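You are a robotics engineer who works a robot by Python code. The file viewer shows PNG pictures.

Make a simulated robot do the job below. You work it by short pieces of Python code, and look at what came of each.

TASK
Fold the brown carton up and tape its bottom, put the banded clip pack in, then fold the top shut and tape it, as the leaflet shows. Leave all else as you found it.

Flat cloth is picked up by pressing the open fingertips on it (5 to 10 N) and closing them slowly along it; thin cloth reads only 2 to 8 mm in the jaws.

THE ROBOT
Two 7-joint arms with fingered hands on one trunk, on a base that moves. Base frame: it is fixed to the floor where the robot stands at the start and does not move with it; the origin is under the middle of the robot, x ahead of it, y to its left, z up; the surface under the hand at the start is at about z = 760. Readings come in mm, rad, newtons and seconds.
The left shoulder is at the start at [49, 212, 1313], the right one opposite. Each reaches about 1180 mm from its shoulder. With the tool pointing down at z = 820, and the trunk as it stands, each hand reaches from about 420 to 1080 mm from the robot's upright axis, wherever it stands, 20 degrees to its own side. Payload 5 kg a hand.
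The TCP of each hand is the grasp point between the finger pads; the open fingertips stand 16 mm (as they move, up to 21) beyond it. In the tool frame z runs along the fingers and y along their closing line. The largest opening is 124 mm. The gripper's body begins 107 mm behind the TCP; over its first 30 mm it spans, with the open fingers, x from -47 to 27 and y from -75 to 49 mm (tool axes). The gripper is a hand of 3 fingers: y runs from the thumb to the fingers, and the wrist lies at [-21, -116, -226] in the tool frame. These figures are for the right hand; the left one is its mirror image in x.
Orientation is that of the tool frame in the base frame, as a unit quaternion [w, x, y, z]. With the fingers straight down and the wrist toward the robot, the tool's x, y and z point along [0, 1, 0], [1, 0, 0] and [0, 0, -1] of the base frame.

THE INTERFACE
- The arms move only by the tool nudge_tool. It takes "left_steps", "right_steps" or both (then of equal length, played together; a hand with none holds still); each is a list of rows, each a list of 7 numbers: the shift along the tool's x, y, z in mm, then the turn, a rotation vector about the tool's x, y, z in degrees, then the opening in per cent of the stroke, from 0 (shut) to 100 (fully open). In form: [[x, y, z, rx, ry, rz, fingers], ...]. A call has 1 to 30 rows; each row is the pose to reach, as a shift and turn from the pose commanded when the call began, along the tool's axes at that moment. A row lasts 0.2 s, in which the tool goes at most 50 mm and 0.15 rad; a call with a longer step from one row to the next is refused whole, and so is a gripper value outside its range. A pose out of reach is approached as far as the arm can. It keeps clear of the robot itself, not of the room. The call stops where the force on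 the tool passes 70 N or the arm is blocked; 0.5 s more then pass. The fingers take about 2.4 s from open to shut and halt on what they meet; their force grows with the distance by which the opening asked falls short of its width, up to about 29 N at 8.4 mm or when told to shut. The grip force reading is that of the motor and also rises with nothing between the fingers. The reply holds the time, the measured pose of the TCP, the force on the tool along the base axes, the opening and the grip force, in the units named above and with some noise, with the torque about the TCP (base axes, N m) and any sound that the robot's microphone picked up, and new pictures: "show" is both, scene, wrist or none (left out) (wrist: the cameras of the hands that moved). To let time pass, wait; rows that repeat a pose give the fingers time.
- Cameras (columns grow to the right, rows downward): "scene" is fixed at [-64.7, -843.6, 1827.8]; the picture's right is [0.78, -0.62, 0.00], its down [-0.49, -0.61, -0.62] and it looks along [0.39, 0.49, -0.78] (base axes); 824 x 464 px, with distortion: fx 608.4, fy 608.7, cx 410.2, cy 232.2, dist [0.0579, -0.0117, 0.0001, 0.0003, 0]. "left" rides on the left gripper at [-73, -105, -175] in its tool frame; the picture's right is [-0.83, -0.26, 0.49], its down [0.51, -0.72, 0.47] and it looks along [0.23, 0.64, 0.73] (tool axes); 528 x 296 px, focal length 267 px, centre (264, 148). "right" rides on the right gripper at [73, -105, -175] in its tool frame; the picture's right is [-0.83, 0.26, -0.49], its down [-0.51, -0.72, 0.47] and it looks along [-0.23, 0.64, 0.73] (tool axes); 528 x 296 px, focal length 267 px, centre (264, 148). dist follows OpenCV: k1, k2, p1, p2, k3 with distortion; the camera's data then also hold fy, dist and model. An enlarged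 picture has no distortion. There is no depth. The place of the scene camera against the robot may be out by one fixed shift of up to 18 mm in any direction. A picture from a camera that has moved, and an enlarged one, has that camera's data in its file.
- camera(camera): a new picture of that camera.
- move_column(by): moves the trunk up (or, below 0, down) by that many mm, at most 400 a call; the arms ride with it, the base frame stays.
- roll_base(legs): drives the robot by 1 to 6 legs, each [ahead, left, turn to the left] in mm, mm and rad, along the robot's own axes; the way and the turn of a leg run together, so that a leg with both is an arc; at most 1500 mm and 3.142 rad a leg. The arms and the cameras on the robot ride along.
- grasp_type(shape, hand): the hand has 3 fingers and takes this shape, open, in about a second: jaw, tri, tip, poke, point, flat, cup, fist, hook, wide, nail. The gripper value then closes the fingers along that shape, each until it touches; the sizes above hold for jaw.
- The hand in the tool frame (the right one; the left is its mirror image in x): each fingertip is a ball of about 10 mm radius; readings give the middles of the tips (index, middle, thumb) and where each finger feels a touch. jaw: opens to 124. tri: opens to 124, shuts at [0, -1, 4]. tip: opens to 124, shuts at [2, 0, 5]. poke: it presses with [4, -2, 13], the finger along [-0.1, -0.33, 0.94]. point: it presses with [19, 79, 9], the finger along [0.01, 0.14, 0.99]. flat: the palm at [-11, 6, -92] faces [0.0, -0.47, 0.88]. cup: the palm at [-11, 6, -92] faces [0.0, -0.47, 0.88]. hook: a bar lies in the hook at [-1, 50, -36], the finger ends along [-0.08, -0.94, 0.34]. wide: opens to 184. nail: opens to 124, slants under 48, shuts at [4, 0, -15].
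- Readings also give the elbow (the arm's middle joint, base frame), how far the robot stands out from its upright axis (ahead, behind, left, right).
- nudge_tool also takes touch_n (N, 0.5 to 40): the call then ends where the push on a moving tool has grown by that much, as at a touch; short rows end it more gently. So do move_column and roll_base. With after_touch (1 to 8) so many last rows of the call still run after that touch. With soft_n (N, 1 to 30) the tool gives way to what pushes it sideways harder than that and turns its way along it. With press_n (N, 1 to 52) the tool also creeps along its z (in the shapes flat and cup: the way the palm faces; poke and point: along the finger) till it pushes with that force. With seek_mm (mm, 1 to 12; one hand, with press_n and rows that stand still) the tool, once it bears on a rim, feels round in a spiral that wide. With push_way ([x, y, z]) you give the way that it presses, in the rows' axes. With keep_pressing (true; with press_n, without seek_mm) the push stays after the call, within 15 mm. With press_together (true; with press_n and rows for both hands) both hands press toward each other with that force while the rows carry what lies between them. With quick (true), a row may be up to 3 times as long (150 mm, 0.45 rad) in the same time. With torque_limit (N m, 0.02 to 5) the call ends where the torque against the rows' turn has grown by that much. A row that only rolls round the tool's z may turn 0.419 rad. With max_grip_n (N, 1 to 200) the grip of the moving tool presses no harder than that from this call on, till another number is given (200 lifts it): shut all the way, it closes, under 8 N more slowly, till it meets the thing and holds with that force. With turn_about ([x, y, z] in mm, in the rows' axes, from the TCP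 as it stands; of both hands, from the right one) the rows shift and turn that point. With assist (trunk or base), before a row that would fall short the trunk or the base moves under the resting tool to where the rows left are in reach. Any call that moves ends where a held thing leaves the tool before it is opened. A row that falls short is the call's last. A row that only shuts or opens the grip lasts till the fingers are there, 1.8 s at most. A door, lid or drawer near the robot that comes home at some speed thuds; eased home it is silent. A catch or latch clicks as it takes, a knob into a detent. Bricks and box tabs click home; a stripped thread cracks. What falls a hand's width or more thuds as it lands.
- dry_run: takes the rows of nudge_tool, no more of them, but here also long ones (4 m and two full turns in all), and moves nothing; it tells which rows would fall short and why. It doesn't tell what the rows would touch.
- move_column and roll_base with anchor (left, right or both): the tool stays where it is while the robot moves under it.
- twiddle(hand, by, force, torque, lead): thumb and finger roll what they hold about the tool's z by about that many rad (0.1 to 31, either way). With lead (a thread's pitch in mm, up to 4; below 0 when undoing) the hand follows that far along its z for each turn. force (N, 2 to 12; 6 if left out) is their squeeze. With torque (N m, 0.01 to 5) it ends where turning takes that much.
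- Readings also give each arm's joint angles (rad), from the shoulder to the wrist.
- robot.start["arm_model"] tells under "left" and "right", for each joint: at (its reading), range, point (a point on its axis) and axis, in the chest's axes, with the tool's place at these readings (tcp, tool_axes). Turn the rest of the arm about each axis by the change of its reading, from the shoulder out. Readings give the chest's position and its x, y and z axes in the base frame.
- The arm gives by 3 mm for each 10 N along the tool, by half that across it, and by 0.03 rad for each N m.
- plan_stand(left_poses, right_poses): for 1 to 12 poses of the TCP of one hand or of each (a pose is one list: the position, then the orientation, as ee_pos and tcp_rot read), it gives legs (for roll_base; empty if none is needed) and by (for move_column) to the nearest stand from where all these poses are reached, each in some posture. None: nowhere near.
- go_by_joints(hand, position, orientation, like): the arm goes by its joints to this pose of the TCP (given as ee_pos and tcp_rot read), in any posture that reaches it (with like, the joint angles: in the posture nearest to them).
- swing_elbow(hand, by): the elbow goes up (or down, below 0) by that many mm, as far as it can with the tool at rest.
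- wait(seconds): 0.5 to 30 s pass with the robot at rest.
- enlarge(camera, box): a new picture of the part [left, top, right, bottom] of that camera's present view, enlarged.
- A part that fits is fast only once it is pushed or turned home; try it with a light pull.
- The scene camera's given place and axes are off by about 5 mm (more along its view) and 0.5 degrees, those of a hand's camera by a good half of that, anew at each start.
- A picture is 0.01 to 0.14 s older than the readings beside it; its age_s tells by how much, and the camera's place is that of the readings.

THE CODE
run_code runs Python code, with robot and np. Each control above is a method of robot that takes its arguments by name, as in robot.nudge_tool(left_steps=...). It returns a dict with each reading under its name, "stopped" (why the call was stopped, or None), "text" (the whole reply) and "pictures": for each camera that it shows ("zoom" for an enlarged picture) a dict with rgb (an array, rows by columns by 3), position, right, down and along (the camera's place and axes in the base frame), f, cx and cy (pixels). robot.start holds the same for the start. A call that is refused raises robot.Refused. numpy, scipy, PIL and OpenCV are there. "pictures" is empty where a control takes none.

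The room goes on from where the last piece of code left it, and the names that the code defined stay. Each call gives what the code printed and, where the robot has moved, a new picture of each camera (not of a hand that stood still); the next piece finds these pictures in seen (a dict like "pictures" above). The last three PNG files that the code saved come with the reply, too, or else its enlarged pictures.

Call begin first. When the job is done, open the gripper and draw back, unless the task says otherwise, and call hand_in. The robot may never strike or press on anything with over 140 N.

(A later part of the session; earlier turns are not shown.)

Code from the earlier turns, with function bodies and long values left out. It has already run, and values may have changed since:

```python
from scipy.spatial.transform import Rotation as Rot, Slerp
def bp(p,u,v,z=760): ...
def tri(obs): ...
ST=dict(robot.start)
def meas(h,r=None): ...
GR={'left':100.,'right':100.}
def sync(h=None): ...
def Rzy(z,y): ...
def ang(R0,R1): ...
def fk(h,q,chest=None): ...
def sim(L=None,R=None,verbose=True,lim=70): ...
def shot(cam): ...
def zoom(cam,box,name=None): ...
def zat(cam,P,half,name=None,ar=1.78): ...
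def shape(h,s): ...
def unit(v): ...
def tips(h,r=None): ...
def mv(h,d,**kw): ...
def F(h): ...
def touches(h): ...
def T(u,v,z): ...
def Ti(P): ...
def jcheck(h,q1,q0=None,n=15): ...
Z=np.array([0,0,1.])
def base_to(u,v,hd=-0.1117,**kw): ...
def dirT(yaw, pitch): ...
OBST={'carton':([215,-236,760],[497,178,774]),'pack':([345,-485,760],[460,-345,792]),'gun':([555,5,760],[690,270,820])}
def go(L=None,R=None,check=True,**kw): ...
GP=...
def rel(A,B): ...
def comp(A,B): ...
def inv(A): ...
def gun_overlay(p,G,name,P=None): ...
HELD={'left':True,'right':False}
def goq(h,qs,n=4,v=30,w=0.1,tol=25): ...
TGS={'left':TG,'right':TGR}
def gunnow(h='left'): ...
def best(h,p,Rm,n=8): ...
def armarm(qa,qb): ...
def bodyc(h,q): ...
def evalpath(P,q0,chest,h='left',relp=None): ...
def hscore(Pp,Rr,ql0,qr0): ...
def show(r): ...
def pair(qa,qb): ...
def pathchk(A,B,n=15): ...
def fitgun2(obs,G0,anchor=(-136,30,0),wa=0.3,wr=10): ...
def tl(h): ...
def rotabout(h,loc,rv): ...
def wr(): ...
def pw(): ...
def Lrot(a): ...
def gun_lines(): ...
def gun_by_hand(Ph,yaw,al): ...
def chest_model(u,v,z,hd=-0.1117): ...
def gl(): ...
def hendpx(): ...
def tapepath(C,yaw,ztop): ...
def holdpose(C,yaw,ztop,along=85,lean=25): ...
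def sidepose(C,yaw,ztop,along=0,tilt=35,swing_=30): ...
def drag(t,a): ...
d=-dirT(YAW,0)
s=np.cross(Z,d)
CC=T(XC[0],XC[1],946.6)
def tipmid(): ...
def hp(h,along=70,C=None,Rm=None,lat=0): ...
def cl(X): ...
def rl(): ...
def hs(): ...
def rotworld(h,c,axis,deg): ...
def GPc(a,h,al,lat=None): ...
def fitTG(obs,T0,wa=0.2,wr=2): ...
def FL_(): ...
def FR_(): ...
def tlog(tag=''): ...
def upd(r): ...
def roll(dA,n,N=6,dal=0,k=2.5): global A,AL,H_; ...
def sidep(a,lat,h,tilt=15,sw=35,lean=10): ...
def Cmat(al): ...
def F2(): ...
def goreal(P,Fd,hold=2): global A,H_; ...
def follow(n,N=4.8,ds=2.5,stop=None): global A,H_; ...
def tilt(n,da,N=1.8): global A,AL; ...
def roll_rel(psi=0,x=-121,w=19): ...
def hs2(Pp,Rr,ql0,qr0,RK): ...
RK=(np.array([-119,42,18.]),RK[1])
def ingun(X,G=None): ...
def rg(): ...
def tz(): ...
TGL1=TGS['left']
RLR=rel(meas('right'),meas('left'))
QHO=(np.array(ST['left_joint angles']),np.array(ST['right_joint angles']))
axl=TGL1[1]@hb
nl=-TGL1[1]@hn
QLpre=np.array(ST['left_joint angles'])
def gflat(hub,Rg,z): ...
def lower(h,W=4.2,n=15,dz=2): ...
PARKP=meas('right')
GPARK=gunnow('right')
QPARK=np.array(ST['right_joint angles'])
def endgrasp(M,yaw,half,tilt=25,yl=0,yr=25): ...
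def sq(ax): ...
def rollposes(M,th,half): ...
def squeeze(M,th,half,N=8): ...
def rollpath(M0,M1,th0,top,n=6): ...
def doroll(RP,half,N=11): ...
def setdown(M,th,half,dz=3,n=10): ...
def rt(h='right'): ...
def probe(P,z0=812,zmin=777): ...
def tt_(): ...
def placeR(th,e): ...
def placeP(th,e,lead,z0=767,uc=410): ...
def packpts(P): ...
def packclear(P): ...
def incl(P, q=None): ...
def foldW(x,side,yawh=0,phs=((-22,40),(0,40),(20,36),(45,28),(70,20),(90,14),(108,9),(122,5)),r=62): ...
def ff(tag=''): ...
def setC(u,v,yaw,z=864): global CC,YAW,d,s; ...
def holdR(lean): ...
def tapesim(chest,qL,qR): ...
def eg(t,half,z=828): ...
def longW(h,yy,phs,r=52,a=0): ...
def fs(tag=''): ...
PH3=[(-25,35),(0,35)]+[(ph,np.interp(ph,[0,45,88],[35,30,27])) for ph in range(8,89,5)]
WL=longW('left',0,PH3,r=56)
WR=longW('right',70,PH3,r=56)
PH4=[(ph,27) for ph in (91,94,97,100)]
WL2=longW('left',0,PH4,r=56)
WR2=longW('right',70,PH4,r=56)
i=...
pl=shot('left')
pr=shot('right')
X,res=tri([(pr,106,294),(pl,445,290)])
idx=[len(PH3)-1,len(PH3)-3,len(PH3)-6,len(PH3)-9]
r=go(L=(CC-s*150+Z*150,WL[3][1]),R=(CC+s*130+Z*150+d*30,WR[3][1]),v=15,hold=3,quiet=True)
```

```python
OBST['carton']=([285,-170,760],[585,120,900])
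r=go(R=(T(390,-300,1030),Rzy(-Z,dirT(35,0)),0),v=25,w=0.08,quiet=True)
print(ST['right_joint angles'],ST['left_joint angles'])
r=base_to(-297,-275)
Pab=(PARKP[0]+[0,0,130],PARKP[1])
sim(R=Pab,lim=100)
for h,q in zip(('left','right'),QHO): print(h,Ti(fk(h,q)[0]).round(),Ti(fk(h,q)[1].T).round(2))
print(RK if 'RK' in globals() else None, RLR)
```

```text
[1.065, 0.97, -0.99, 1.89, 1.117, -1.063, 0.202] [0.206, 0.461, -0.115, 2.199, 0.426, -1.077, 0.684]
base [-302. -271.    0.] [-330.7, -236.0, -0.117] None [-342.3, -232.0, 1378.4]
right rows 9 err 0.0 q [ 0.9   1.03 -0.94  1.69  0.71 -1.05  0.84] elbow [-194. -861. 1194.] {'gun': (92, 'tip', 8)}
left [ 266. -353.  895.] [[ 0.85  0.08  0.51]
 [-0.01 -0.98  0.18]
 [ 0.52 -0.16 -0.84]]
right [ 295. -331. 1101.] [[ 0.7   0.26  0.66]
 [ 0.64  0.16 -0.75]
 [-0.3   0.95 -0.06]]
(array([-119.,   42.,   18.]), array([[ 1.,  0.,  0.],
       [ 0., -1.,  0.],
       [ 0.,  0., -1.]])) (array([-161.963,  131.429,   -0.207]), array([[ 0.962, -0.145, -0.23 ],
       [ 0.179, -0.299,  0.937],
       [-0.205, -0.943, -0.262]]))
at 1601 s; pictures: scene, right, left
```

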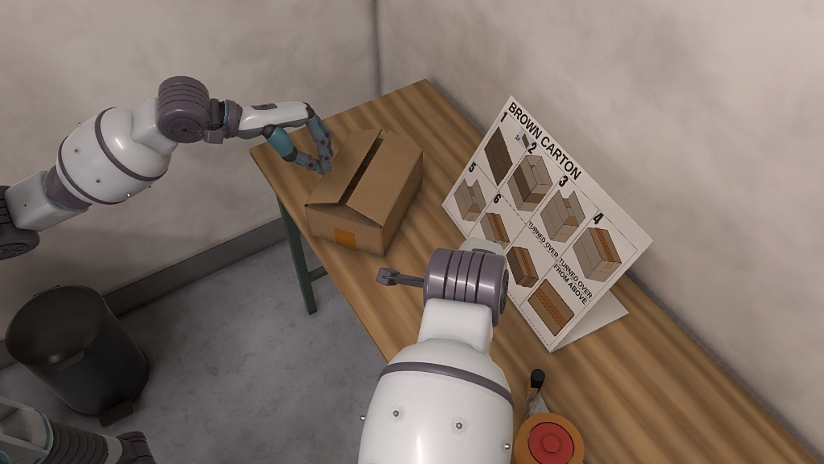

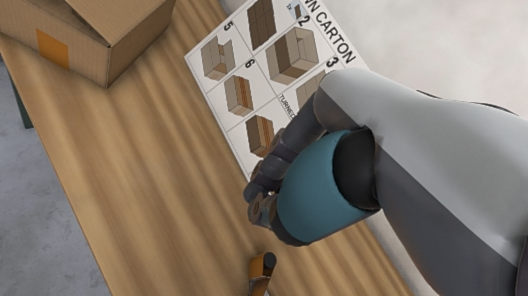

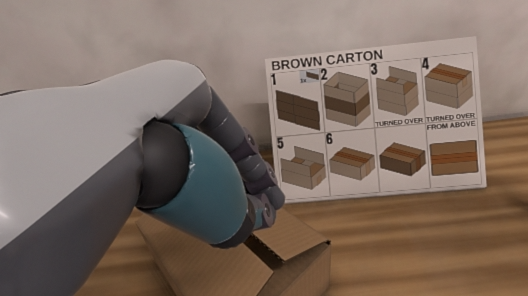

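```python
z=zoom('left',[270,120,495,210],'leaf.png')
r=go(R=Pab,v=25,w=0.08,quiet=True);shape('right','wide')
r=go(R=(PARKP[0]+[0,0,70],PARKP[1],76),v=15,hold=6,quiet=True);rt()
pr=shot('right');gun_overlay(pr,GPARK,'o2.png')
zs=zat('scene',GPARK[0]+GPARK[1]@[-100,30,0],70);gun_overlay(zs,GPARK,'o0.png')
print(rel(GPARK,PARKP))
```

```text
w 138.2 g 0.1 F [ 0.  -0.  -0.1] T [-0.01, -0.01, 0.01] tips [[499.0, -686.0, 874.0], [494.0, -709.0, 873.0], [341.0, -667.0, 875.0]] touch []
(array([-117.895,   46.117,   15.539]), array([[ 1.   ,  0.005,  0.001],
       [ 0.005, -1.   ,  0.003],
       [ 0.001, -0.003, -1.   ]]))
at 1606 s; pictures: scene, right, leaf.png, o2.png, o0.png
```

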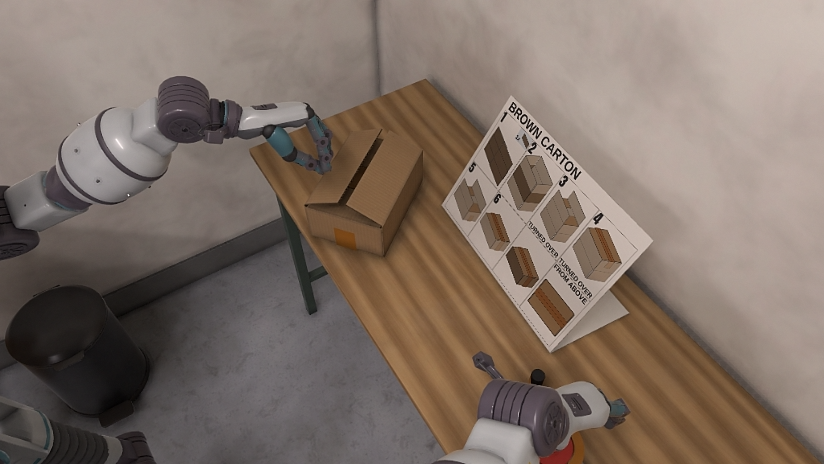

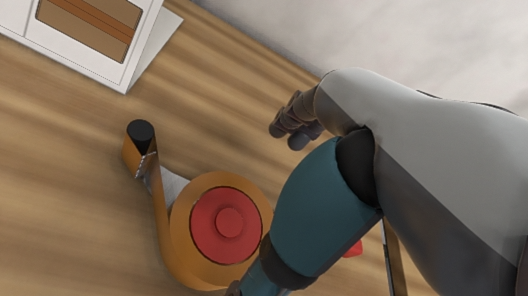

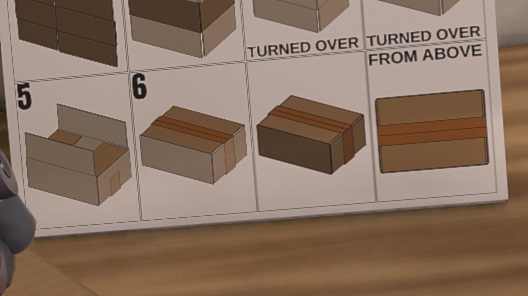

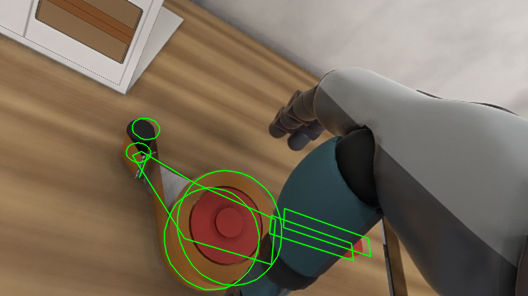

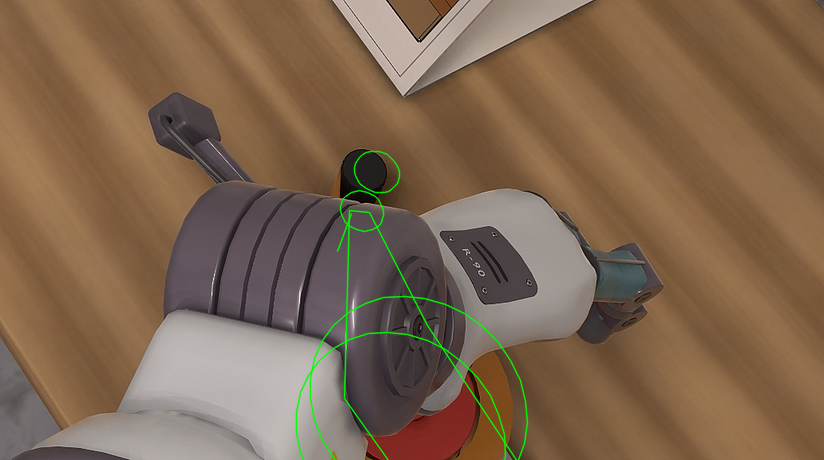

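```python
z0=GPARK[0][2];print(z0,Ti(GPARK[0]).round(1),Ti(GPARK[1].T).round(3))
rol=bp(pr,141,130,z0+25);hub=bp(pr,229,221,z0+30);rol2=bp(zs,364,171,z0+25)
print(ingun(rol,GPARK),ingun(hub,GPARK),ingun(rol2,GPARK),np.linalg.norm(rol-hub))
ps=zoom('right',[110,100,300,296],'z2.png')
```

```text
788.2382660276245 [ 483.3 -572.7  788.2] [[ 0.173  0.985 -0.002]
 [-0.985  0.173 -0.005]
 [-0.004  0.003  1.   ]]
[ 2.3  4.4 25. ] [-109.6   46.    30. ] [ 2.7  6.1 25. ] 119.51764748348795
at 1606 s; pictures: z2.png
```

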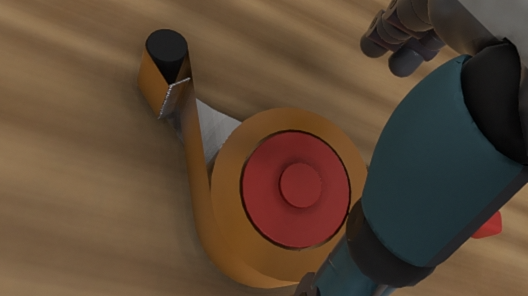

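```python
GPARK=(GPARK[0]+GPARK[1]@[2.5,4.5,0],GPARK[1])
PG=comp(GPARK,(np.array([-119,42,15.]),RK[1]));print(Ti(PG[0]).round(1),Ti(PARKP[0]).round(1))
r=go(R=(PG[0]+[0,0,30],PG[1],76),v=10,quiet=True)
r=go(R=(PG[0],PG[1],76),v=5,hold=2,touch_n=5,quiet=True);rt();print(ingun(tips('right'),GPARK))
if not r['stopped']:
    r=go(R=(None,None,64),hold=3,quiet=True,max_grip_n=200);rt()
    r=go(R=(None,None,0),hold=6,quiet=True);rt();print(ingun(tips('right'),GPARK),[None if t is None else ingun(t,GPARK).tolist() for t in touches('right')])
```

```text
[ 417.3 -679.4  803.3] [ 417.4 -680.8  803.8]
w 139.2 g 0.0 F [-0.1 -0.2 -0.1] T [0.01, 0.01, 0.0] tips [[499.0, -683.0, 803.0], [494.0, -706.0, 803.0], [340.0, -664.0, 805.0]] touch []
[[-108.6  -38.7   14.3]
 [-132.2  -38.5   14.7]
 [-117.3  120.4   16.7]]
w 114.9 g 0.0 F [0.1 0.  0.1] T [0.03, 0.01, 0.02] tips [[489.0, -682.0, 799.0], [482.0, -704.0, 798.0], [350.0, -666.0, 799.0]] touch []
w 98.9 g 28.4 F [-0.2  0.2 -0. ] T [0.01, -0.01, 0.01] tips [[478.0, -679.0, 799.0], [472.0, -703.0, 798.0], [360.0, -667.0, 798.0]] touch [[472.0, -679.0, 797.0], [467.0, -700.0, 797.0], [367.0, -667.0, 802.0]]
[[-108.1  -18.1   10.2]
 [-132.7  -16.     9.3]
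 [-117.   101.     9.8]] [[-109.1, -11.8, 8.3], [-130.6, -10.0, 8.7], [-115.9, 93.9, 14.0]]
at 1613 s; pictures: scene, right
```

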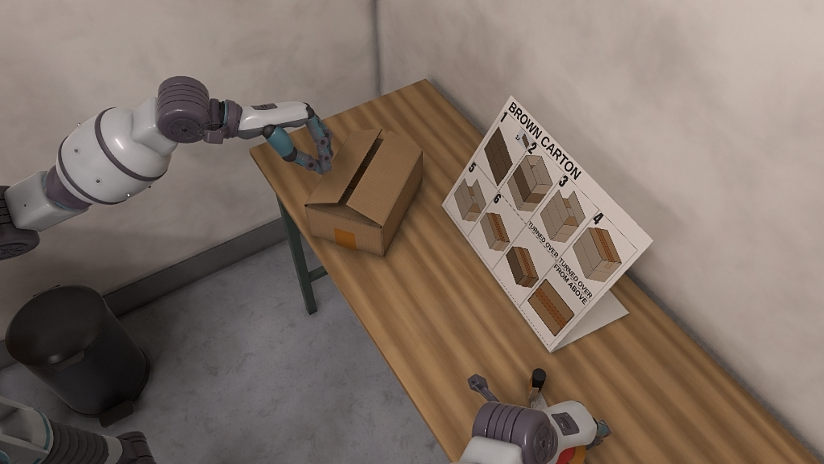

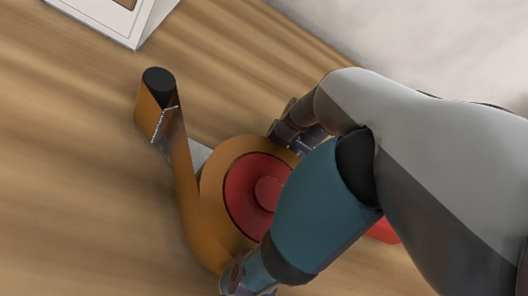

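```python
TGS['right']=rel(meas('right'),GPARK);HELD['right']=True;OBST.pop('gun',None)
r=mv('right',[0,0,15],v=3,hold=2,quiet=True);rt()
r=mv('right',[0,0,145],v=12,hold=2,quiet=True);rt()
pr=shot('right');gun_overlay(pr,gunnow('right'),'o2.png')
G=comp(fk('right',QHO[1])[:2],TGS['right']);print('gun at HO',Ti(G[0]).round(),Ti(G[1].T).round(2))
print(np.round(ST['right_joint angles'],2))
jcheck('right',QHO[1]);jcheck('left',QLpre)
pathchk((ST['left_joint angles'],ST['right_joint angles']),(ST['left_joint angles'],QHO[1]))
pathchk((ST['left_joint angles'],QHO[1]),(QLpre,QHO[1]))
```

```text
w 98.9 g 29.1 F [-0.2 -0.2 -4. ] T [0.02, 0.04, 0.0] tips [[478.0, -683.0, 812.0], [472.0, -706.0, 812.0], [360.0, -670.0, 812.0]] touch [[472.0, -682.0, 812.0], [468.0, -702.0, 811.0], [367.0, -670.0, 817.0]]
w 98.8 g 28.6 F [ 0.1  0.1 -4.5] T [0.03, 0.03, -0.04] tips [[479.0, -680.0, 958.0], [473.0, -704.0, 958.0], [361.0, -668.0, 958.0]] touch [[473.0, -681.0, 957.0], [467.0, -700.0, 958.0], [368.0, -669.0, 962.0]]
gun at HO [ 400. -280. 1144.] [[ 0.71  0.27  0.66]
 [-0.64 -0.15  0.75]
 [ 0.3  -0.95  0.06]]
[ 0.93  1.04 -0.92  1.72  0.74 -1.1   0.83]
{'table': (86, 'handle', np.float64(0.5)), 'leaf': (132, 'roller', np.float64(0.0))}
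tcp(uvz) [[420.0, -679.0, 964.0], [404.0, -614.0, 962.0], [385.0, -552.0, 969.0], [365.0, -495.0, 985.0], [344.0, -443.0, 1007.0], [325.0, -399.0, 1035.0], [308.0, -362.0, 1066.0], [296.0, -331.0, 1099.0]]
{'table': (79, 'tip', np.float64(0.93)), 'carton': (46, 'tip', np.float64(0.29))}
tcp(uvz) [[321.0, -91.0, 1016.0], [315.0, -144.0, 988.0], [303.0, -195.0, 960.0], [288.0, -241.0, 931.0], [268.0, -284.0, 902.0], [245.0, -322.0, 872.0], [219.0, -355.0, 842.0], [190.0, -384.0, 811.0]]
{'Rtable': (86, 'handle', np.float64(0.5))}
{'Ltable': (79, 'tip', np.float64(0.93)), 'Lcarton': (46, 'tip', np.float64(0.29)), 'pair': (-37, ('knuckle', 'handle'), np.float64(0.79)), 'Lbody': (63, '', np.float64(1.0))}
at 1618 s; pictures: scene, right, o2.png
```

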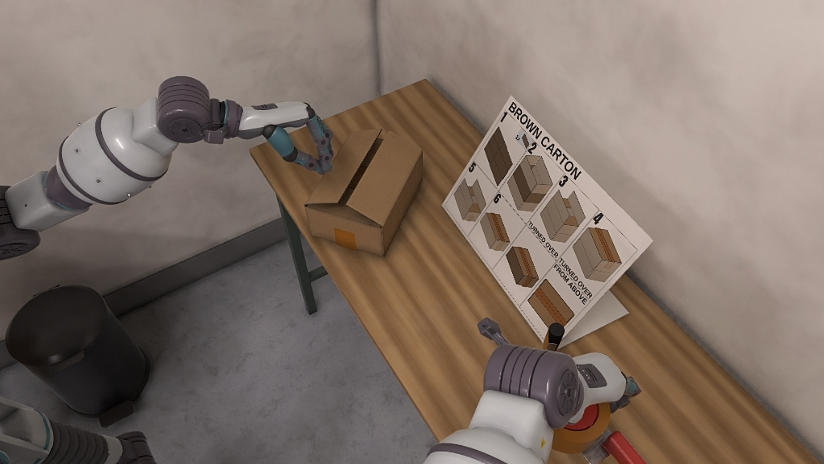

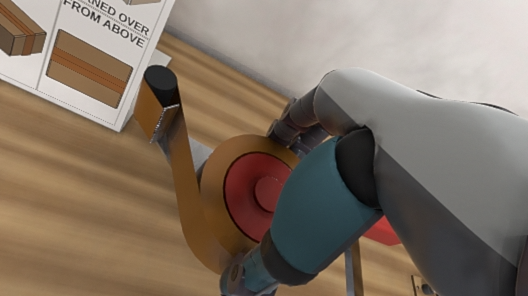

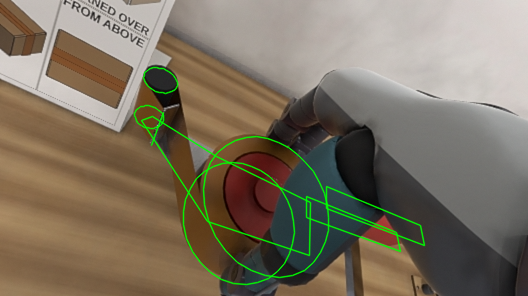

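```python
qL=np.array(ST['left_joint angles']);qR=np.array(ST['right_joint angles'])
PLpre=fk('left',QLpre)[:2];PLho=fk('left',QHO[0])[:2]
pathchk((qL,qR),(QLpre,qR));pathchk((QLpre,qR),(QLpre,QHO[1]))
G=comp(fk('right',QHO[1])[:2],TGS['right'])
PLt=comp(G,inv(TGL1));print('left target',Ti(PLt[0]).round(1),Ti(PLho[0]).round(1),ang(PLt[1],PLho[1]),'pre in gun',ingun(PLpre[0],G),ingun(PLt[0],G),ingun(PLho[0],G))
print(axl,nl,TGL1[1]@unit(np.array(GP['hfront'])-GP['hend']))
print('handle in left tool',[(TGL1[0]+TGL1[1]@np.array(GP[k])).round(1) for k in('hend','hfront')])
```

```text
{'Ltable': (79, 'tip', np.float64(0.93)), 'Lcarton': (46, 'tip', np.float64(0.29)), 'Lbody': (63, '', np.float64(1.0))}
{'Ltable': (79, 'tip', np.float64(0.0)), 'Rtable': (86, 'handle', np.float64(0.5)), 'pair': (23, ('palm', 'handle'), np.float64(1.0)), 'Lbody': (63, '', np.float64(0.0))}
left target [ 263.1 -356.4  896.8] [ 266.5 -353.7  893.7] 0.005396861371789808 pre in gun [-394.7  -99.6   13.8] [-279.2  -86.    15.2] [-278.1  -91.1   13.5]
[ 0.917 -0.093 -0.387] [ 0.342 -0.317  0.885] [ 0.917 -0.093 -0.387]
handle in left tool [array([-34. ,  11.1, -64.7]), array([  86.2,   -1. , -115.4])]
at 1618 s; pictures: none, as the robot has not moved
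```

```python
goq('left',QLpre,n=5,v=25,w=0.08)
shape('left','hook');r=go(L=(None,None,100),hold=3,quiet=True);gl()
pathchk((ST['left_joint angles'],qR),(ST['left_joint angles'],QHO[1]))
goq('right',QHO[1],n=6,v=15,w=0.05);rg()
G=gunnow('right');pr=shot('right');gun_overlay(pr,G,'o2.png');pl=shot('left');gun_overlay(pl,G,'o1.png')
```

```text
left q [0.449, 0.497, -0.99, 1.967, 0.525, -0.723, -0.661] elbow [-144.  144.  966.] tcp [ 189.9 -383.9  810.6]
w 40.1 g 0.1 F [-0.1  0.  -0.2] Tt [ 0.01  0.   -0.  ] None q [ 0.45  0.5  -0.99  1.97  0.53 -0.72 -0.66]
{'Rtable': (87, 'handle', np.float64(0.5)), 'pair': (23, ('palm', 'handle'), np.float64(1.0)), 'Lbody': (66, '', np.float64(1.0))}
right q [1.052, 0.981, -1.126, 1.862, 1.984, -0.761, 1.316] elbow [ -56. -858. 1208.] tcp [ 298.5 -331.4 1099.3]
w 99.6 g 29.3 Ft [-2.6  3.2 -0.2] FL [-0.3 -0.2 -0.1] tips [[8.5, -4.7, 10.5], [-13.6, -2.4, 11.3], [-1.8, 114.5, 11.0]] touch [[7.8, 1.1, 10.3], [-13.8, 2.6, 10.7], [0.0, 107.4, 15.0]]
at 1643 s; pictures: scene, right, left, o2.png, o1.png
```

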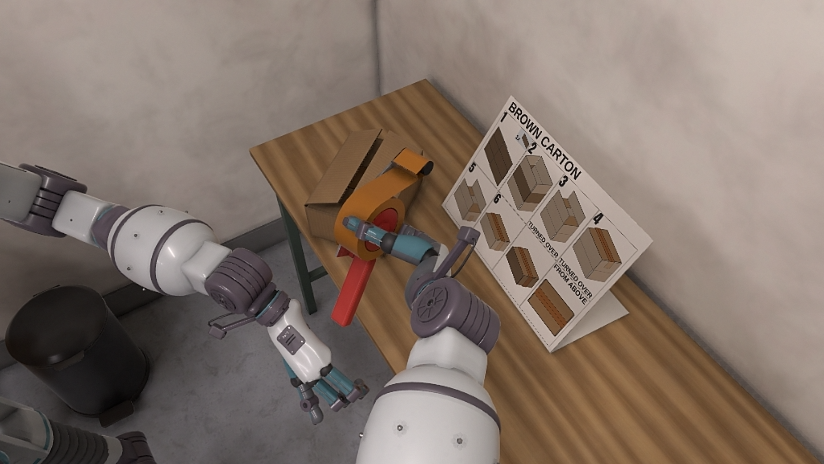

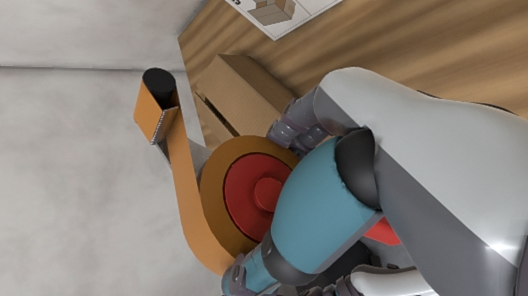

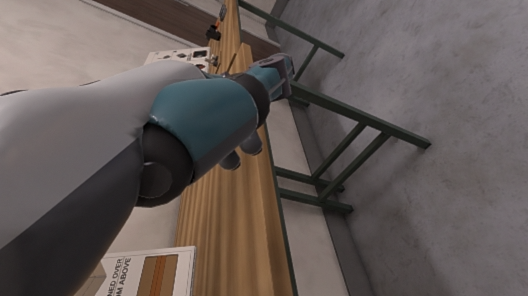

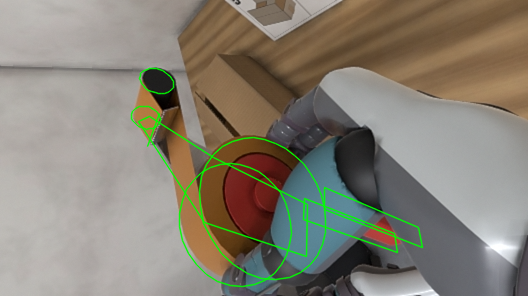

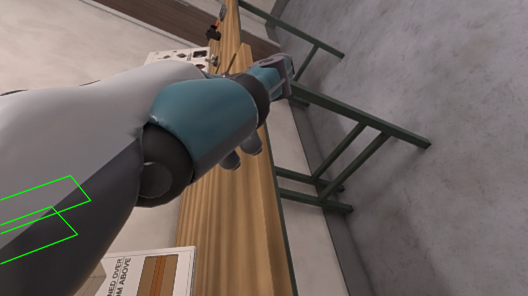

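```python
G=gunnow('right');TGS['left']=TGL1
PLt=comp(G,inv(TGL1));ax_w=PLt[1]@axl;n_w=PLt[1]@nl
r=go(L=(PLt[0]-ax_w*115-n_w*11,PLt[1],100),v=6,hold=3,quiet=True,check=False);gl()
zs=zoom('scene',[270,135,480,430],'z1.png');gun_overlay(zs,G,'o0.png')
print(ingun(tips('left'),G),ST['left_fingertips'])
```

```text
w 40.1 g 0.0 F [ 0.3 -0.1 -0.2] Tt [-0.02 -0.02  0.01] None q [ 0.45  0.5  -0.99  1.97  0.52 -0.72 -0.66]
[[-409.4  -59.9   46.7]
 [-385.5  -71.2   59.5]
 [-453.2  -17.5   45.4]] [[-12.5, 41.6, -20.4], [15.1, 46.9, -11.9], [-62.4, 59.2, -50.8]]
at 1644 s; pictures: scene, z1.png, o0.png
```

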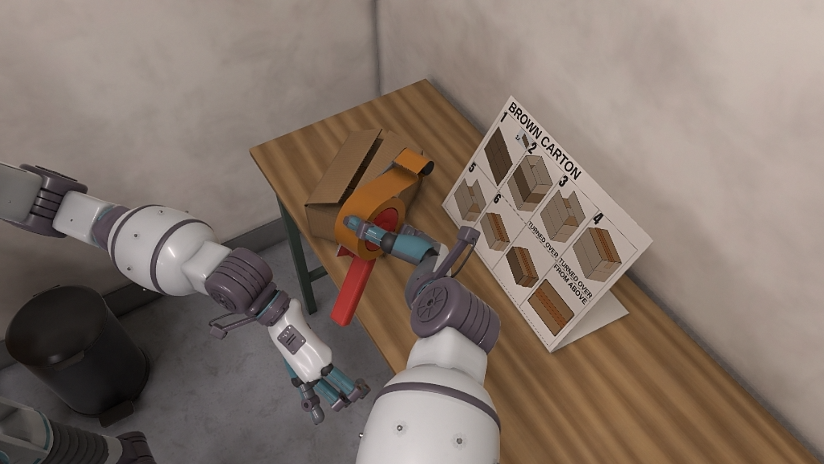

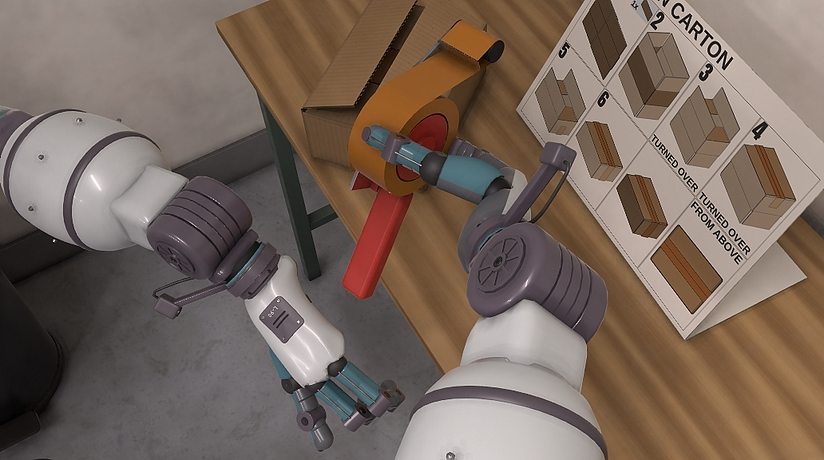

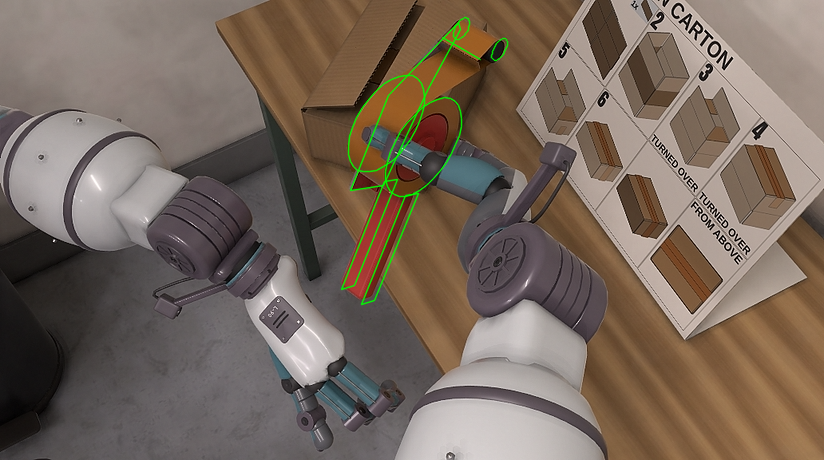

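```python
for dist in (85,60,40,20,8):
    r=go(L=(PLt[0]-ax_w*dist-n_w*11,PLt[1],100),v=5,hold=2,quiet=True,check=False,touch_n=4);print(dist,end=' ');gl()
    if r['stopped'] or np.linalg.norm(F('left'))>3: break
rg()
zs=zoom('scene',[270,135,480,430],'z1.png')
```

```text
85 w 40.1 g 0.1 F [0.  0.  0.1] Tt [-0.    0.01 -0.04] None q [ 0.5   0.51 -0.98  1.98  0.57 -0.75 -0.66]
60 w 40.1 g 0.1 F [0.1 0.1 0.2] Tt [ 0.02 -0.01 -0.03] None q [ 0.53  0.52 -0.96  1.99  0.62 -0.78 -0.67]
40 w 40.1 g 0.0 F [-0.3  0.1 -0.1] Tt [-0.02  0.02 -0.03] None q [ 0.56  0.52 -0.95  2.    0.65 -0.79 -0.67]
20 w 40.1 g 0.1 F [ 0.2 -0.   0.2] Tt [ 0.01 -0.01  0.  ] None q [ 0.59  0.53 -0.94  2.    0.68 -0.81 -0.67]
8 w 40.1 g 0.0 F [-0.2 -0.   0.1] Tt [ 0.01 -0.02 -0.01] None q [ 0.61  0.53 -0.94  2.    0.7  -0.82 -0.67]
w 98.3 g 28.5 Ft [-2.5  3.2  0.3] FL [-0.2 -0.   0.1] tips [[-98.6, -27.8, 8.8], [-123.1, -25.9, 9.4], [-109.1, 91.4, 9.8]] touch [[-99.9, -21.8, 9.0], [-121.6, -19.3, 9.7], [-107.4, 84.5, 12.3]]
at 1652 s; pictures: scene, left, z1.png
```

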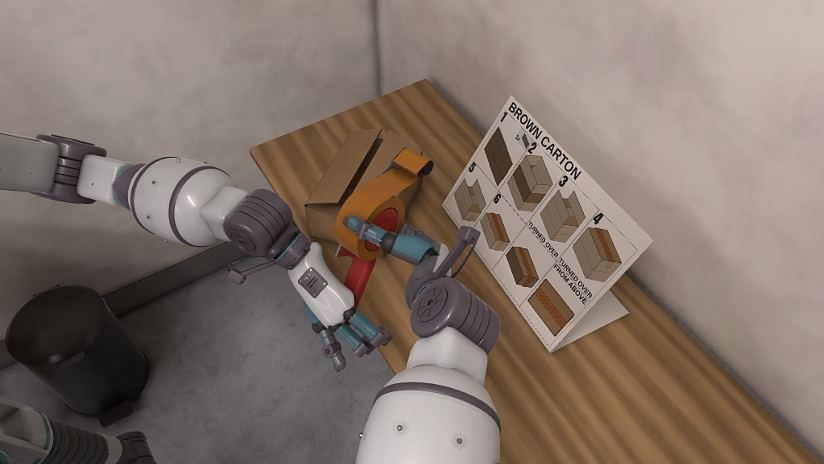

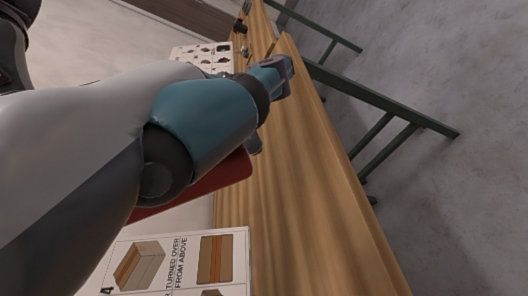

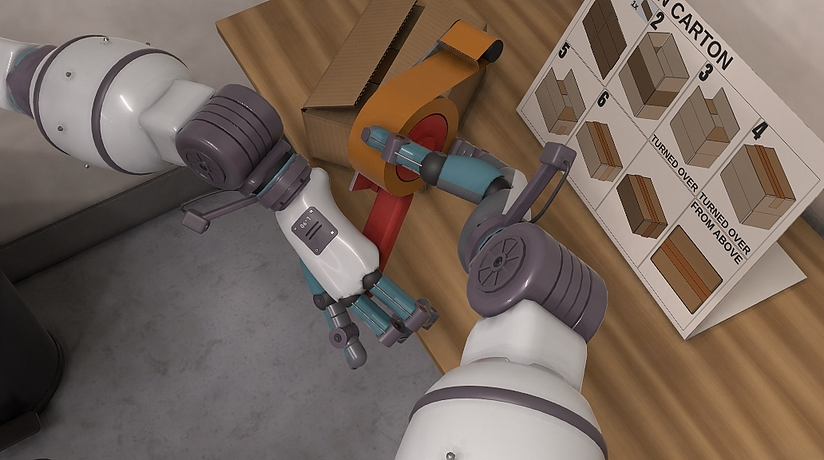

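```python
r=go(L=(PLt[0]-n_w*11,PLt[1],100),v=3,hold=2,quiet=True,check=False);gl()
for off in np.arange(9,-6,-1.5):
    r=go(L=(PLt[0]-n_w*off,PLt[1],100),v=3,hold=2,quiet=True,check=False);print(off,round(float(F('left')@n_w),1),end=' ');gl()
    if r['stopped'] or np.linalg.norm(F('left'))>1.3 or ST.get('left_touch'): break
rg()
```

```text
w 40.1 g 0.1 F [-0.5  0.1  0. ] Tt [ 0.02 -0.05 -0.01] None q [ 0.62  0.54 -0.94  2.    0.72 -0.83 -0.67]
9.0 -0.1 w 40.1 g 0.1 F [-0.3  0.4 -0.1] Tt [ 0.05  0.03 -0.02] None q [ 0.62  0.54 -0.94  2.    0.72 -0.82 -0.67]
7.5 0.1 w 40.1 g 0.0 F [0.1 0.6 0.1] Tt [0.03 0.01 0.02] None q [ 0.62  0.54 -0.94  1.99  0.72 -0.82 -0.68]
6.0 0.3 w 40.1 g 0.0 F [ 0.  -0.1 -0.4] Tt [ 0.02  0.02 -0.02] None q [ 0.62  0.54 -0.94  1.99  0.72 -0.82 -0.68]
4.5 0.2 w 40.1 g 0.1 F [ 0.4 -0.1  0.2] Tt [ 0.03 -0.05  0.03] None q [ 0.62  0.54 -0.94  1.99  0.72 -0.81 -0.68]
3.0 -1.0 w 40.1 g 0.1 F [-0.9 -0.3  0.4] Tt [ 0.02 -0.01 -0.  ] [None, None, [-32.8, -1.3, -74.7]] q [ 0.62  0.54 -0.94  1.98  0.73 -0.81 -0.68]
w 98.3 g 29.1 Ft [-3.   3.4  0.3] FL [-0.9 -0.3  0.4] tips [[-108.7, -21.7, 9.5], [-133.0, -19.9, 8.9], [-118.8, 97.1, 10.5]] touch [[-111.1, -15.9, 9.9], [-131.3, -12.9, 9.3], [-117.5, 90.4, 13.8]]
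at 1657 s; pictures: scene, left
```

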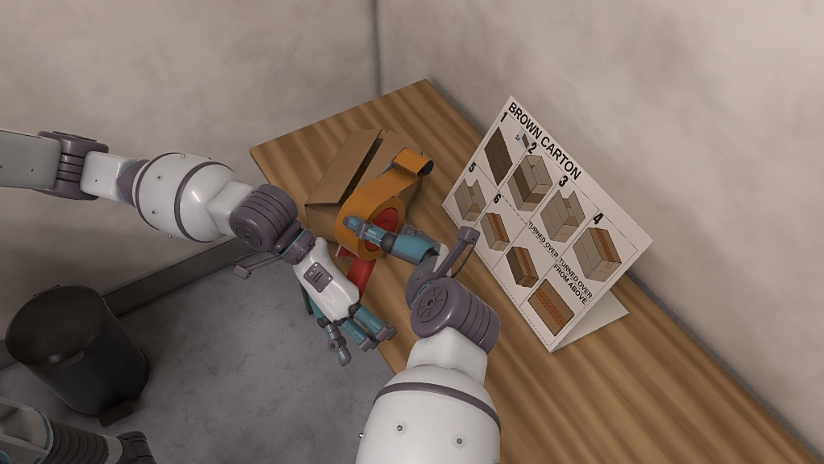

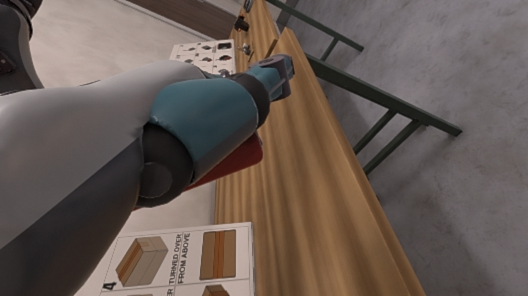

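```python
for g in (70,45,20,0):
    r=go(L=(None,None,g),hold=4,quiet=True,check=False);gl();print('   ',ST['left_fingertips'],ST['right_width'],ST['right_grip_force'],F('right').round(1))
    if r['stopped']: break
upd(robot.wait(seconds=1));gl();rg()
```

```text
w 27.8 g 0.0 F [-0.8  0.   0.3] Tt [ 0.06 -0.03 -0.04] [None, None, [-33.8, -2.0, -75.0]] q [ 0.62  0.54 -0.94  1.98  0.73 -0.81 -0.68]
    [[-10.6, 23.9, -31.2], [14.9, 25.4, -24.3], [-62.4, 59.2, -50.8]] 98.6 28.8 [ 0.7  0.2 -4.4]
w 17.9 g 0.1 F [-1.2 -0.2  0.8] Tt [ 0.02 -0.07 -0.01] [None, None, [-34.6, -1.8, -74.7]] q [ 0.62  0.54 -0.94  1.98  0.73 -0.82 -0.68]
    [[-10.9, 12.6, -41.6], [15.6, 15.0, -37.2], [-62.1, 58.9, -51.8]] 98.5 29.1 [ 1.2  0.1 -4.7]
w 9.5 g 8.2 F [-1.5 -0.4  0.4] Tt [ 0.08 -0.03 -0.03] [[-12.6, 9.1, -55.5], None, [-33.0, -0.7, -75.9]] q [ 0.62  0.54 -0.94  1.98  0.72 -0.82 -0.68]
    [[-11.2, 7.7, -49.0], [13.9, 6.8, -52.4], [-62.1, 58.9, -51.8]] 98.5 29.0 [ 1.3  0.2 -4.6]
w 5.6 g 20.6 F [-1.1 -0.4  0.2] Tt [ 0.09 -0.2  -0.  ] [[-12.8, 6.1, -58.6], [12.1, 7.5, -67.2], [-33.5, -0.6, -76.9]] q [ 0.63  0.53 -0.94  1.98  0.73 -0.82 -0.68]
    [[-11.2, 3.5, -51.7], [14.2, 3.5, -61.4], [-62.1, 58.9, -51.8]] 98.5 28.8 [ 1.1  0.8 -3.4]
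w 5.3 g 20.5 F [-0.7 -0.8 -0.3] Tt [ 0.1  -0.23 -0.05] [[-13.1, 4.5, -57.0], [12.1, 5.9, -66.7], [-34.2, -0.1, -77.6]] q [ 0.63  0.53 -0.94  1.98  0.73 -0.82 -0.68]
w 98.5 g 29.1 Ft [-1.   2.1  0.7] FL [-0.7 -0.8 -0.3] tips [[-106.9, -19.8, 6.4], [-131.9, -17.7, 7.1], [-116.9, 99.1, 7.0]] touch [[-108.7, -14.1, 6.9], [-129.7, -10.9, 6.3], [-116.0, 92.4, 10.6]]
at 1664 s; pictures: scene, left
```

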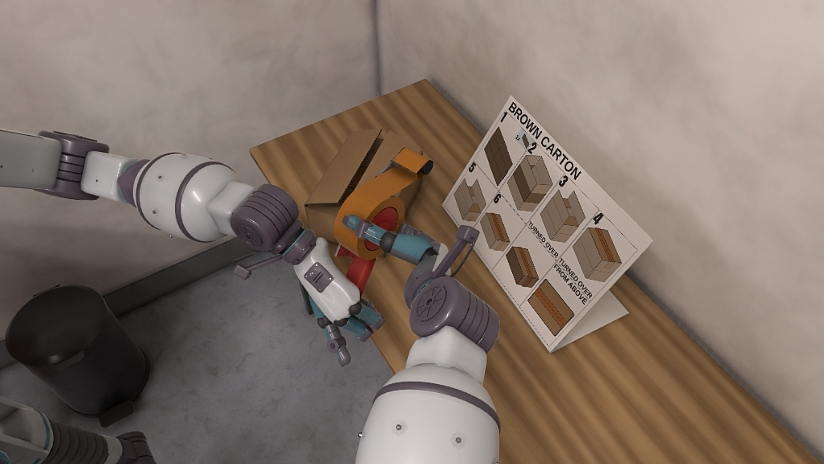

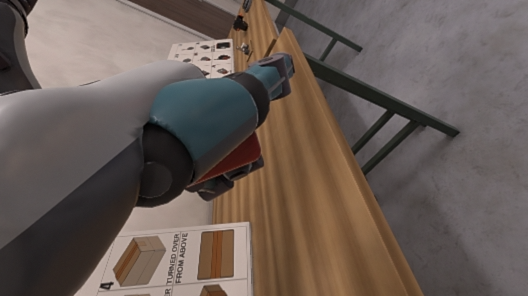

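```python
RLR2=rel(meas('right'),meas('left'))
TGS['left']=rel(meas('left'),gunnow('right'));print(TGS['left'][0].round(1),TGL1[0].round(1))
GR['right']=50.
for g in (53,56,60):
    r=go(R=(None,None,g),hold=3,quiet=True,check=False);rg();gl()
HELD['left']=True;HELD['right']=False
pr=shot('right');gun_overlay(pr,gunnow('left'),'o2.png')
```

```text
[ 251.4  -33.5 -147.4] [ 250.7  -29.9 -147.9]
w 100.2 g 5.4 Ft [-1.1  1.7  1. ] FL [ 0.  -0.9  0.2] tips [[-108.3, -19.1, 9.2], [-132.8, -17.4, 8.5], [-117.5, 103.5, 11.0]] touch [[-110.4, -10.0, 10.1], [-129.7, -9.2, 8.6], [-116.3, 94.3, 15.1]]
w 5.0 g 20.0 F [ 0.  -0.9  0.2] Tt [ 0.09 -0.24 -0.03] [[-12.5, 5.0, -58.0], [12.2, 5.9, -68.3], [-33.9, -1.0, -77.0]] q [ 0.63  0.53 -0.94  1.98  0.74 -0.82 -0.68]
w 102.7 g 0.1 Ft [-0.2  1.   0.7] FL [-0.2 -0.5 -0.1] tips [[-110.0, -24.4, 12.5], [-134.9, -21.3, 12.6], [-117.8, 102.3, 16.9]] touch [[-111.7, -15.2, 11.2], [-131.9, -13.1, 12.0], None]
w 4.9 g 26.5 F [-0.2 -0.5 -0.1] Tt [-0.11  0.02 -0.01] [[-12.5, 4.1, -58.2], [12.3, 4.8, -68.2], [-35.3, 2.2, -75.1]] q [ 0.62  0.54 -0.94  1.98  0.73 -0.8  -0.68]
STOPPED: stopped in row 4 (left hand): the held thing left the tool; the commanded pose is now the measured one
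right p [ 259.  -362.9 1096.8] z [-0.19  0.98 -0.06] y [ 0.65  0.08 -0.75] F [0.28 0.07 0.04] T [0.02, -0.03, 0.01] w 108.7 g 0.0 err [ 1.6 -0.4 -3.5] touch None
  | heard: thud, thud
w 108.7 g 0.0 Ft [0.2 0.2 0. ] FL [ 0.1 -0.2  0.1] tips [[-111.6, -27.3, 11.3], [-136.0, -27.2, 11.2], [-119.0, 104.4, 14.0]] touch []
w 0.5 g 26.0 F [ 0.1 -0.2  0.1] Tt [-0.02 -0.03  0.02] None q [ 0.62  0.54 -0.94  1.98  0.73 -0.81 -0.68]
at 1669 s; pictures: scene, right, left, o2.png
```

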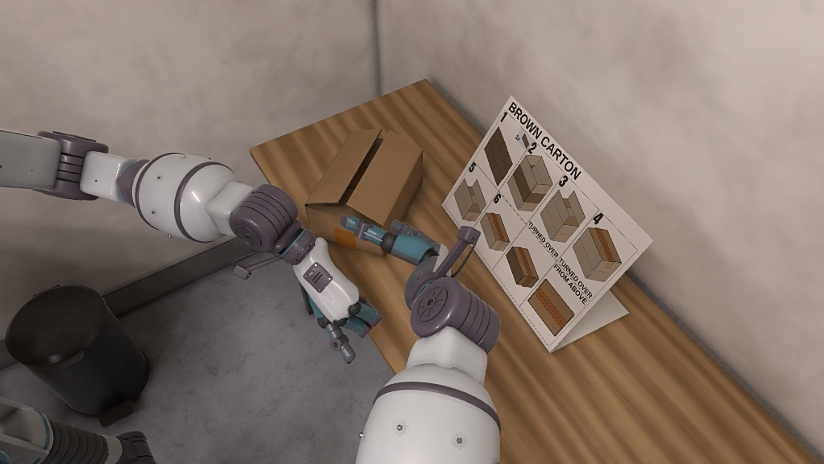

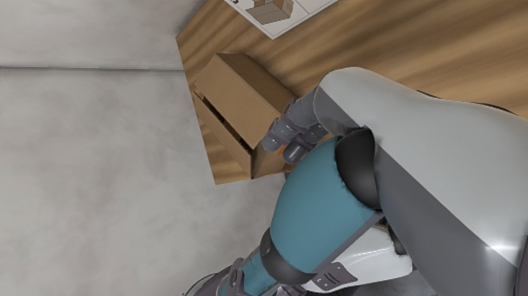

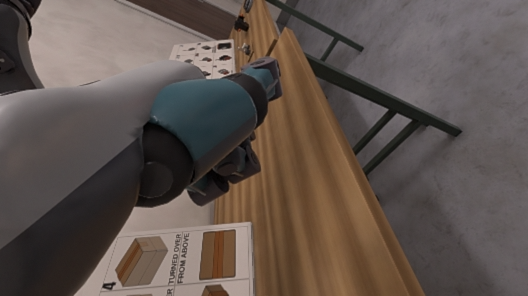

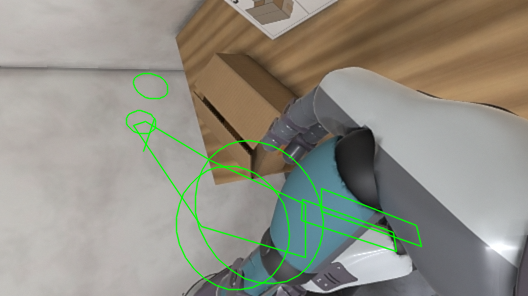

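```python
HELD['left']=False;sync()
print(ST['text'][-600:])
r=go(R=(T(330,-600,1150),Rzy(-Z,dirT(60,0)),60),v=25,w=0.08,hold=2)
zs=zoom('scene',[200,200,660,464],'z1.png')
```

```text
], [-0.8, -66.7, 3.3]]
right_joint angles: [1.052, 0.981, -1.126, 1.862, 1.984, -0.766, 1.325]
right_elbow: [-151.8, -851.8, 1206.1]
right joints allow a turn about the tool's z of: [2.269, -3.84]
trunk travel left (down, up): [-558.0, 6.0]
robot x, y, heading: [-330.7, -236.1, -0.117]
stands out: [683.0, 260.0, 522.0, 683.0]
chest position: [-340.8, -232.7, 1377.7]
chest axes: [[0.9831, -0.1155, -0.1423], [0.1166, 0.9932, -0.0001], [0.1413, -0.0165, 0.9898]]
heard: thud, thud
stops so far: 1
stopped in row 4 (left hand): the held thing left the tool; the commanded pose is now the measured one
right p [ 262.1 -632.8 1151.6] z [ 0. -0. -1.] y [0.59 0.81 0.  ] F [-0.03 -0.41 -0.19] T [0.0, -0.02, 0.01] w 108.7 g 0.0 err [1.1 0.3 1.6] touch None
at 1675 s; pictures: scene, right, z1.png
```

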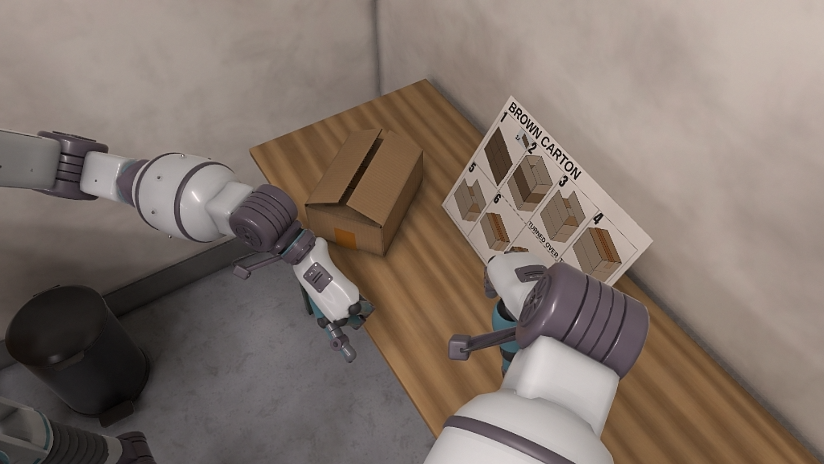

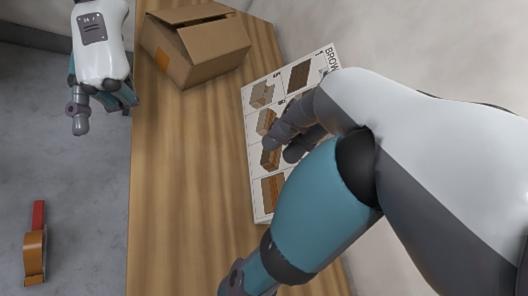

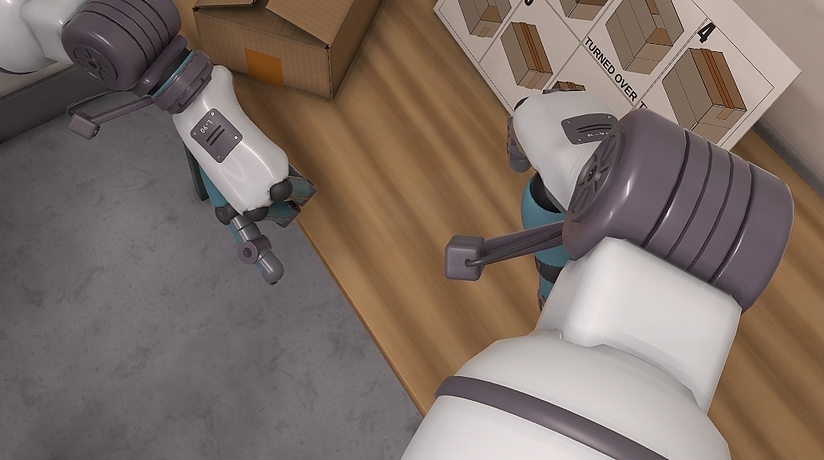

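```python
pr=shot('right');z1=zoom('right',[0,190,100,296],'z2.png')
print('hend',Ti(bp(pr,39,201,20)).round(),'roller',Ti(bp(pr,35,281,20)).round(),'roll top',Ti(bp(pr,35,245,108)).round())
print(Ti(pr['position']).round())
```

```text
hend [  32. -213.   20.] roller [  63. -505.   20.] roll top [  56. -399.  108.]
[ 218. -653. 1326.]
at 1675 s; pictures: z2.png
```

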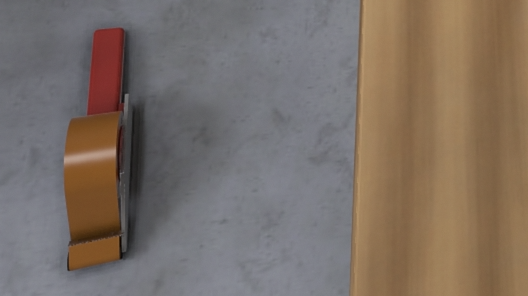

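```python
def R2q(Rm): x=Rot.from_matrix(Rm).as_quat();return [float(x[3]),float(x[0]),float(x[1]),float(x[2])]
def pose7(P): return [float(v) for v in P[0]]+R2q(P[1])
fdir=unit(T(63,-505,0)-T(32,-213,0));a=np.radians(2.9)
GF=(T(63,-505,12),np.array([fdir*np.cos(a)-Z*np.sin(a),Z*np.cos(a)+fdir*np.sin(a),np.cross(fdir,Z)]).T)
gun_overlay(z1,GF,'o2.png')
hubF=GF[0]+GF[1]@[-116,42,0];print(Ti(hubF).round())
for tl in (45,):
  for sg in(1,-1):
    t=np.radians(tl);Rm=Rzy(-Z*np.cos(t)-GF[1][:,2]*np.sin(t),-sg*fdir)
    r=robot.plan_stand(right_poses=[pose7((hubF,Rm)),pose7((hubF+[0,0,150],Rm))]);print(sg,r['text'])
print(ST['stands out'],ST['trunk travel left (down, up)'])
```

```text
[  51. -392.   60.]
1 legs: []
by: -400.0
-1 legs: [[0.0, 150.0, 0.0], [0.0, 0.0, 0.262]]
by: -500.0
[706.0, 260.0, 522.0, 728.0] [-558.0, 6.0]
at 1675 s; pictures: scene, o2.png
```

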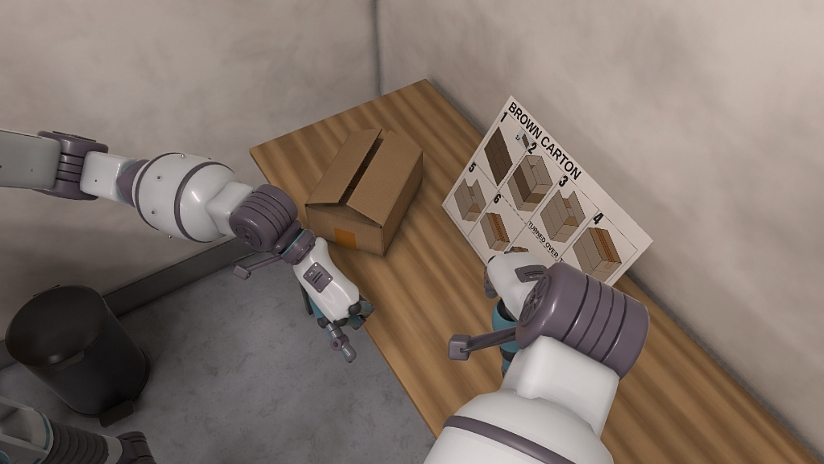

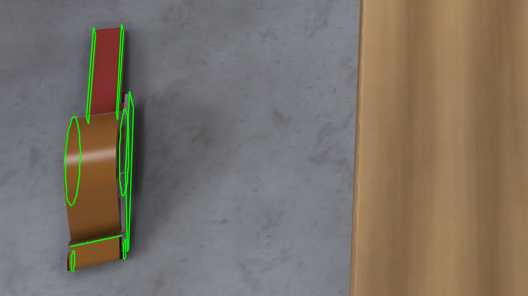

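```python
sc=shot('scene')
print('bin',Ti(bp(sc,118,415,0)).round(),Ti(bp(sc,148,375,0)).round(),'leg',Ti(bp(sc,311,312,0)).round())
qLw=np.array([0.206,0.461,-0.115,2.199,0.426,-1.077,0.684])
jcheck('left',qLw)
r=mv('left',[-40,0,60],v=20,quiet=True);shape('left','jaw');go(L=(None,None,0),hold=3,quiet=True)
goq('left',qLw,n=4,v=25,w=0.08)
r=go(R=(T(200,-520,1080),Rzy(-Z,dirT(85,0)),70),v=25,w=0.08,hold=2)
print(ST['stands out'])
```

```text
bin [-332.  235.    0.] [-218.  316.    0.] leg [321. 253.   0.]
{'carton': (138, 'palm', np.float64(0.36))}
tcp(uvz) [[265.0, -357.0, 901.0], [278.0, -336.0, 923.0], [290.0, -309.0, 943.0], [301.0, -276.0, 962.0], [310.0, -237.0, 978.0], [317.0, -193.0, 992.0], [321.0, -144.0, 1004.0], [321.0, -91.0, 1015.0]]
left q [0.197, 0.368, -0.051, 2.189, 0.445, -1.11, 0.574] elbow [-229.  112.  927.] tcp [ 323.   -87.5 1014.6]
right p [ 141.6 -538.6 1080.5] z [ 0. -0. -1.] y [0.2  0.98 0.  ] F [-0.31  0.48 -0.38] T [-0.02, 0.03, 0.05] w 127.2 g 0.1 err [0.8 0.5 0.5] touch None
[666.0, 260.0, 462.0, 739.0]
at 1690 s; pictures: scene, right, left
```

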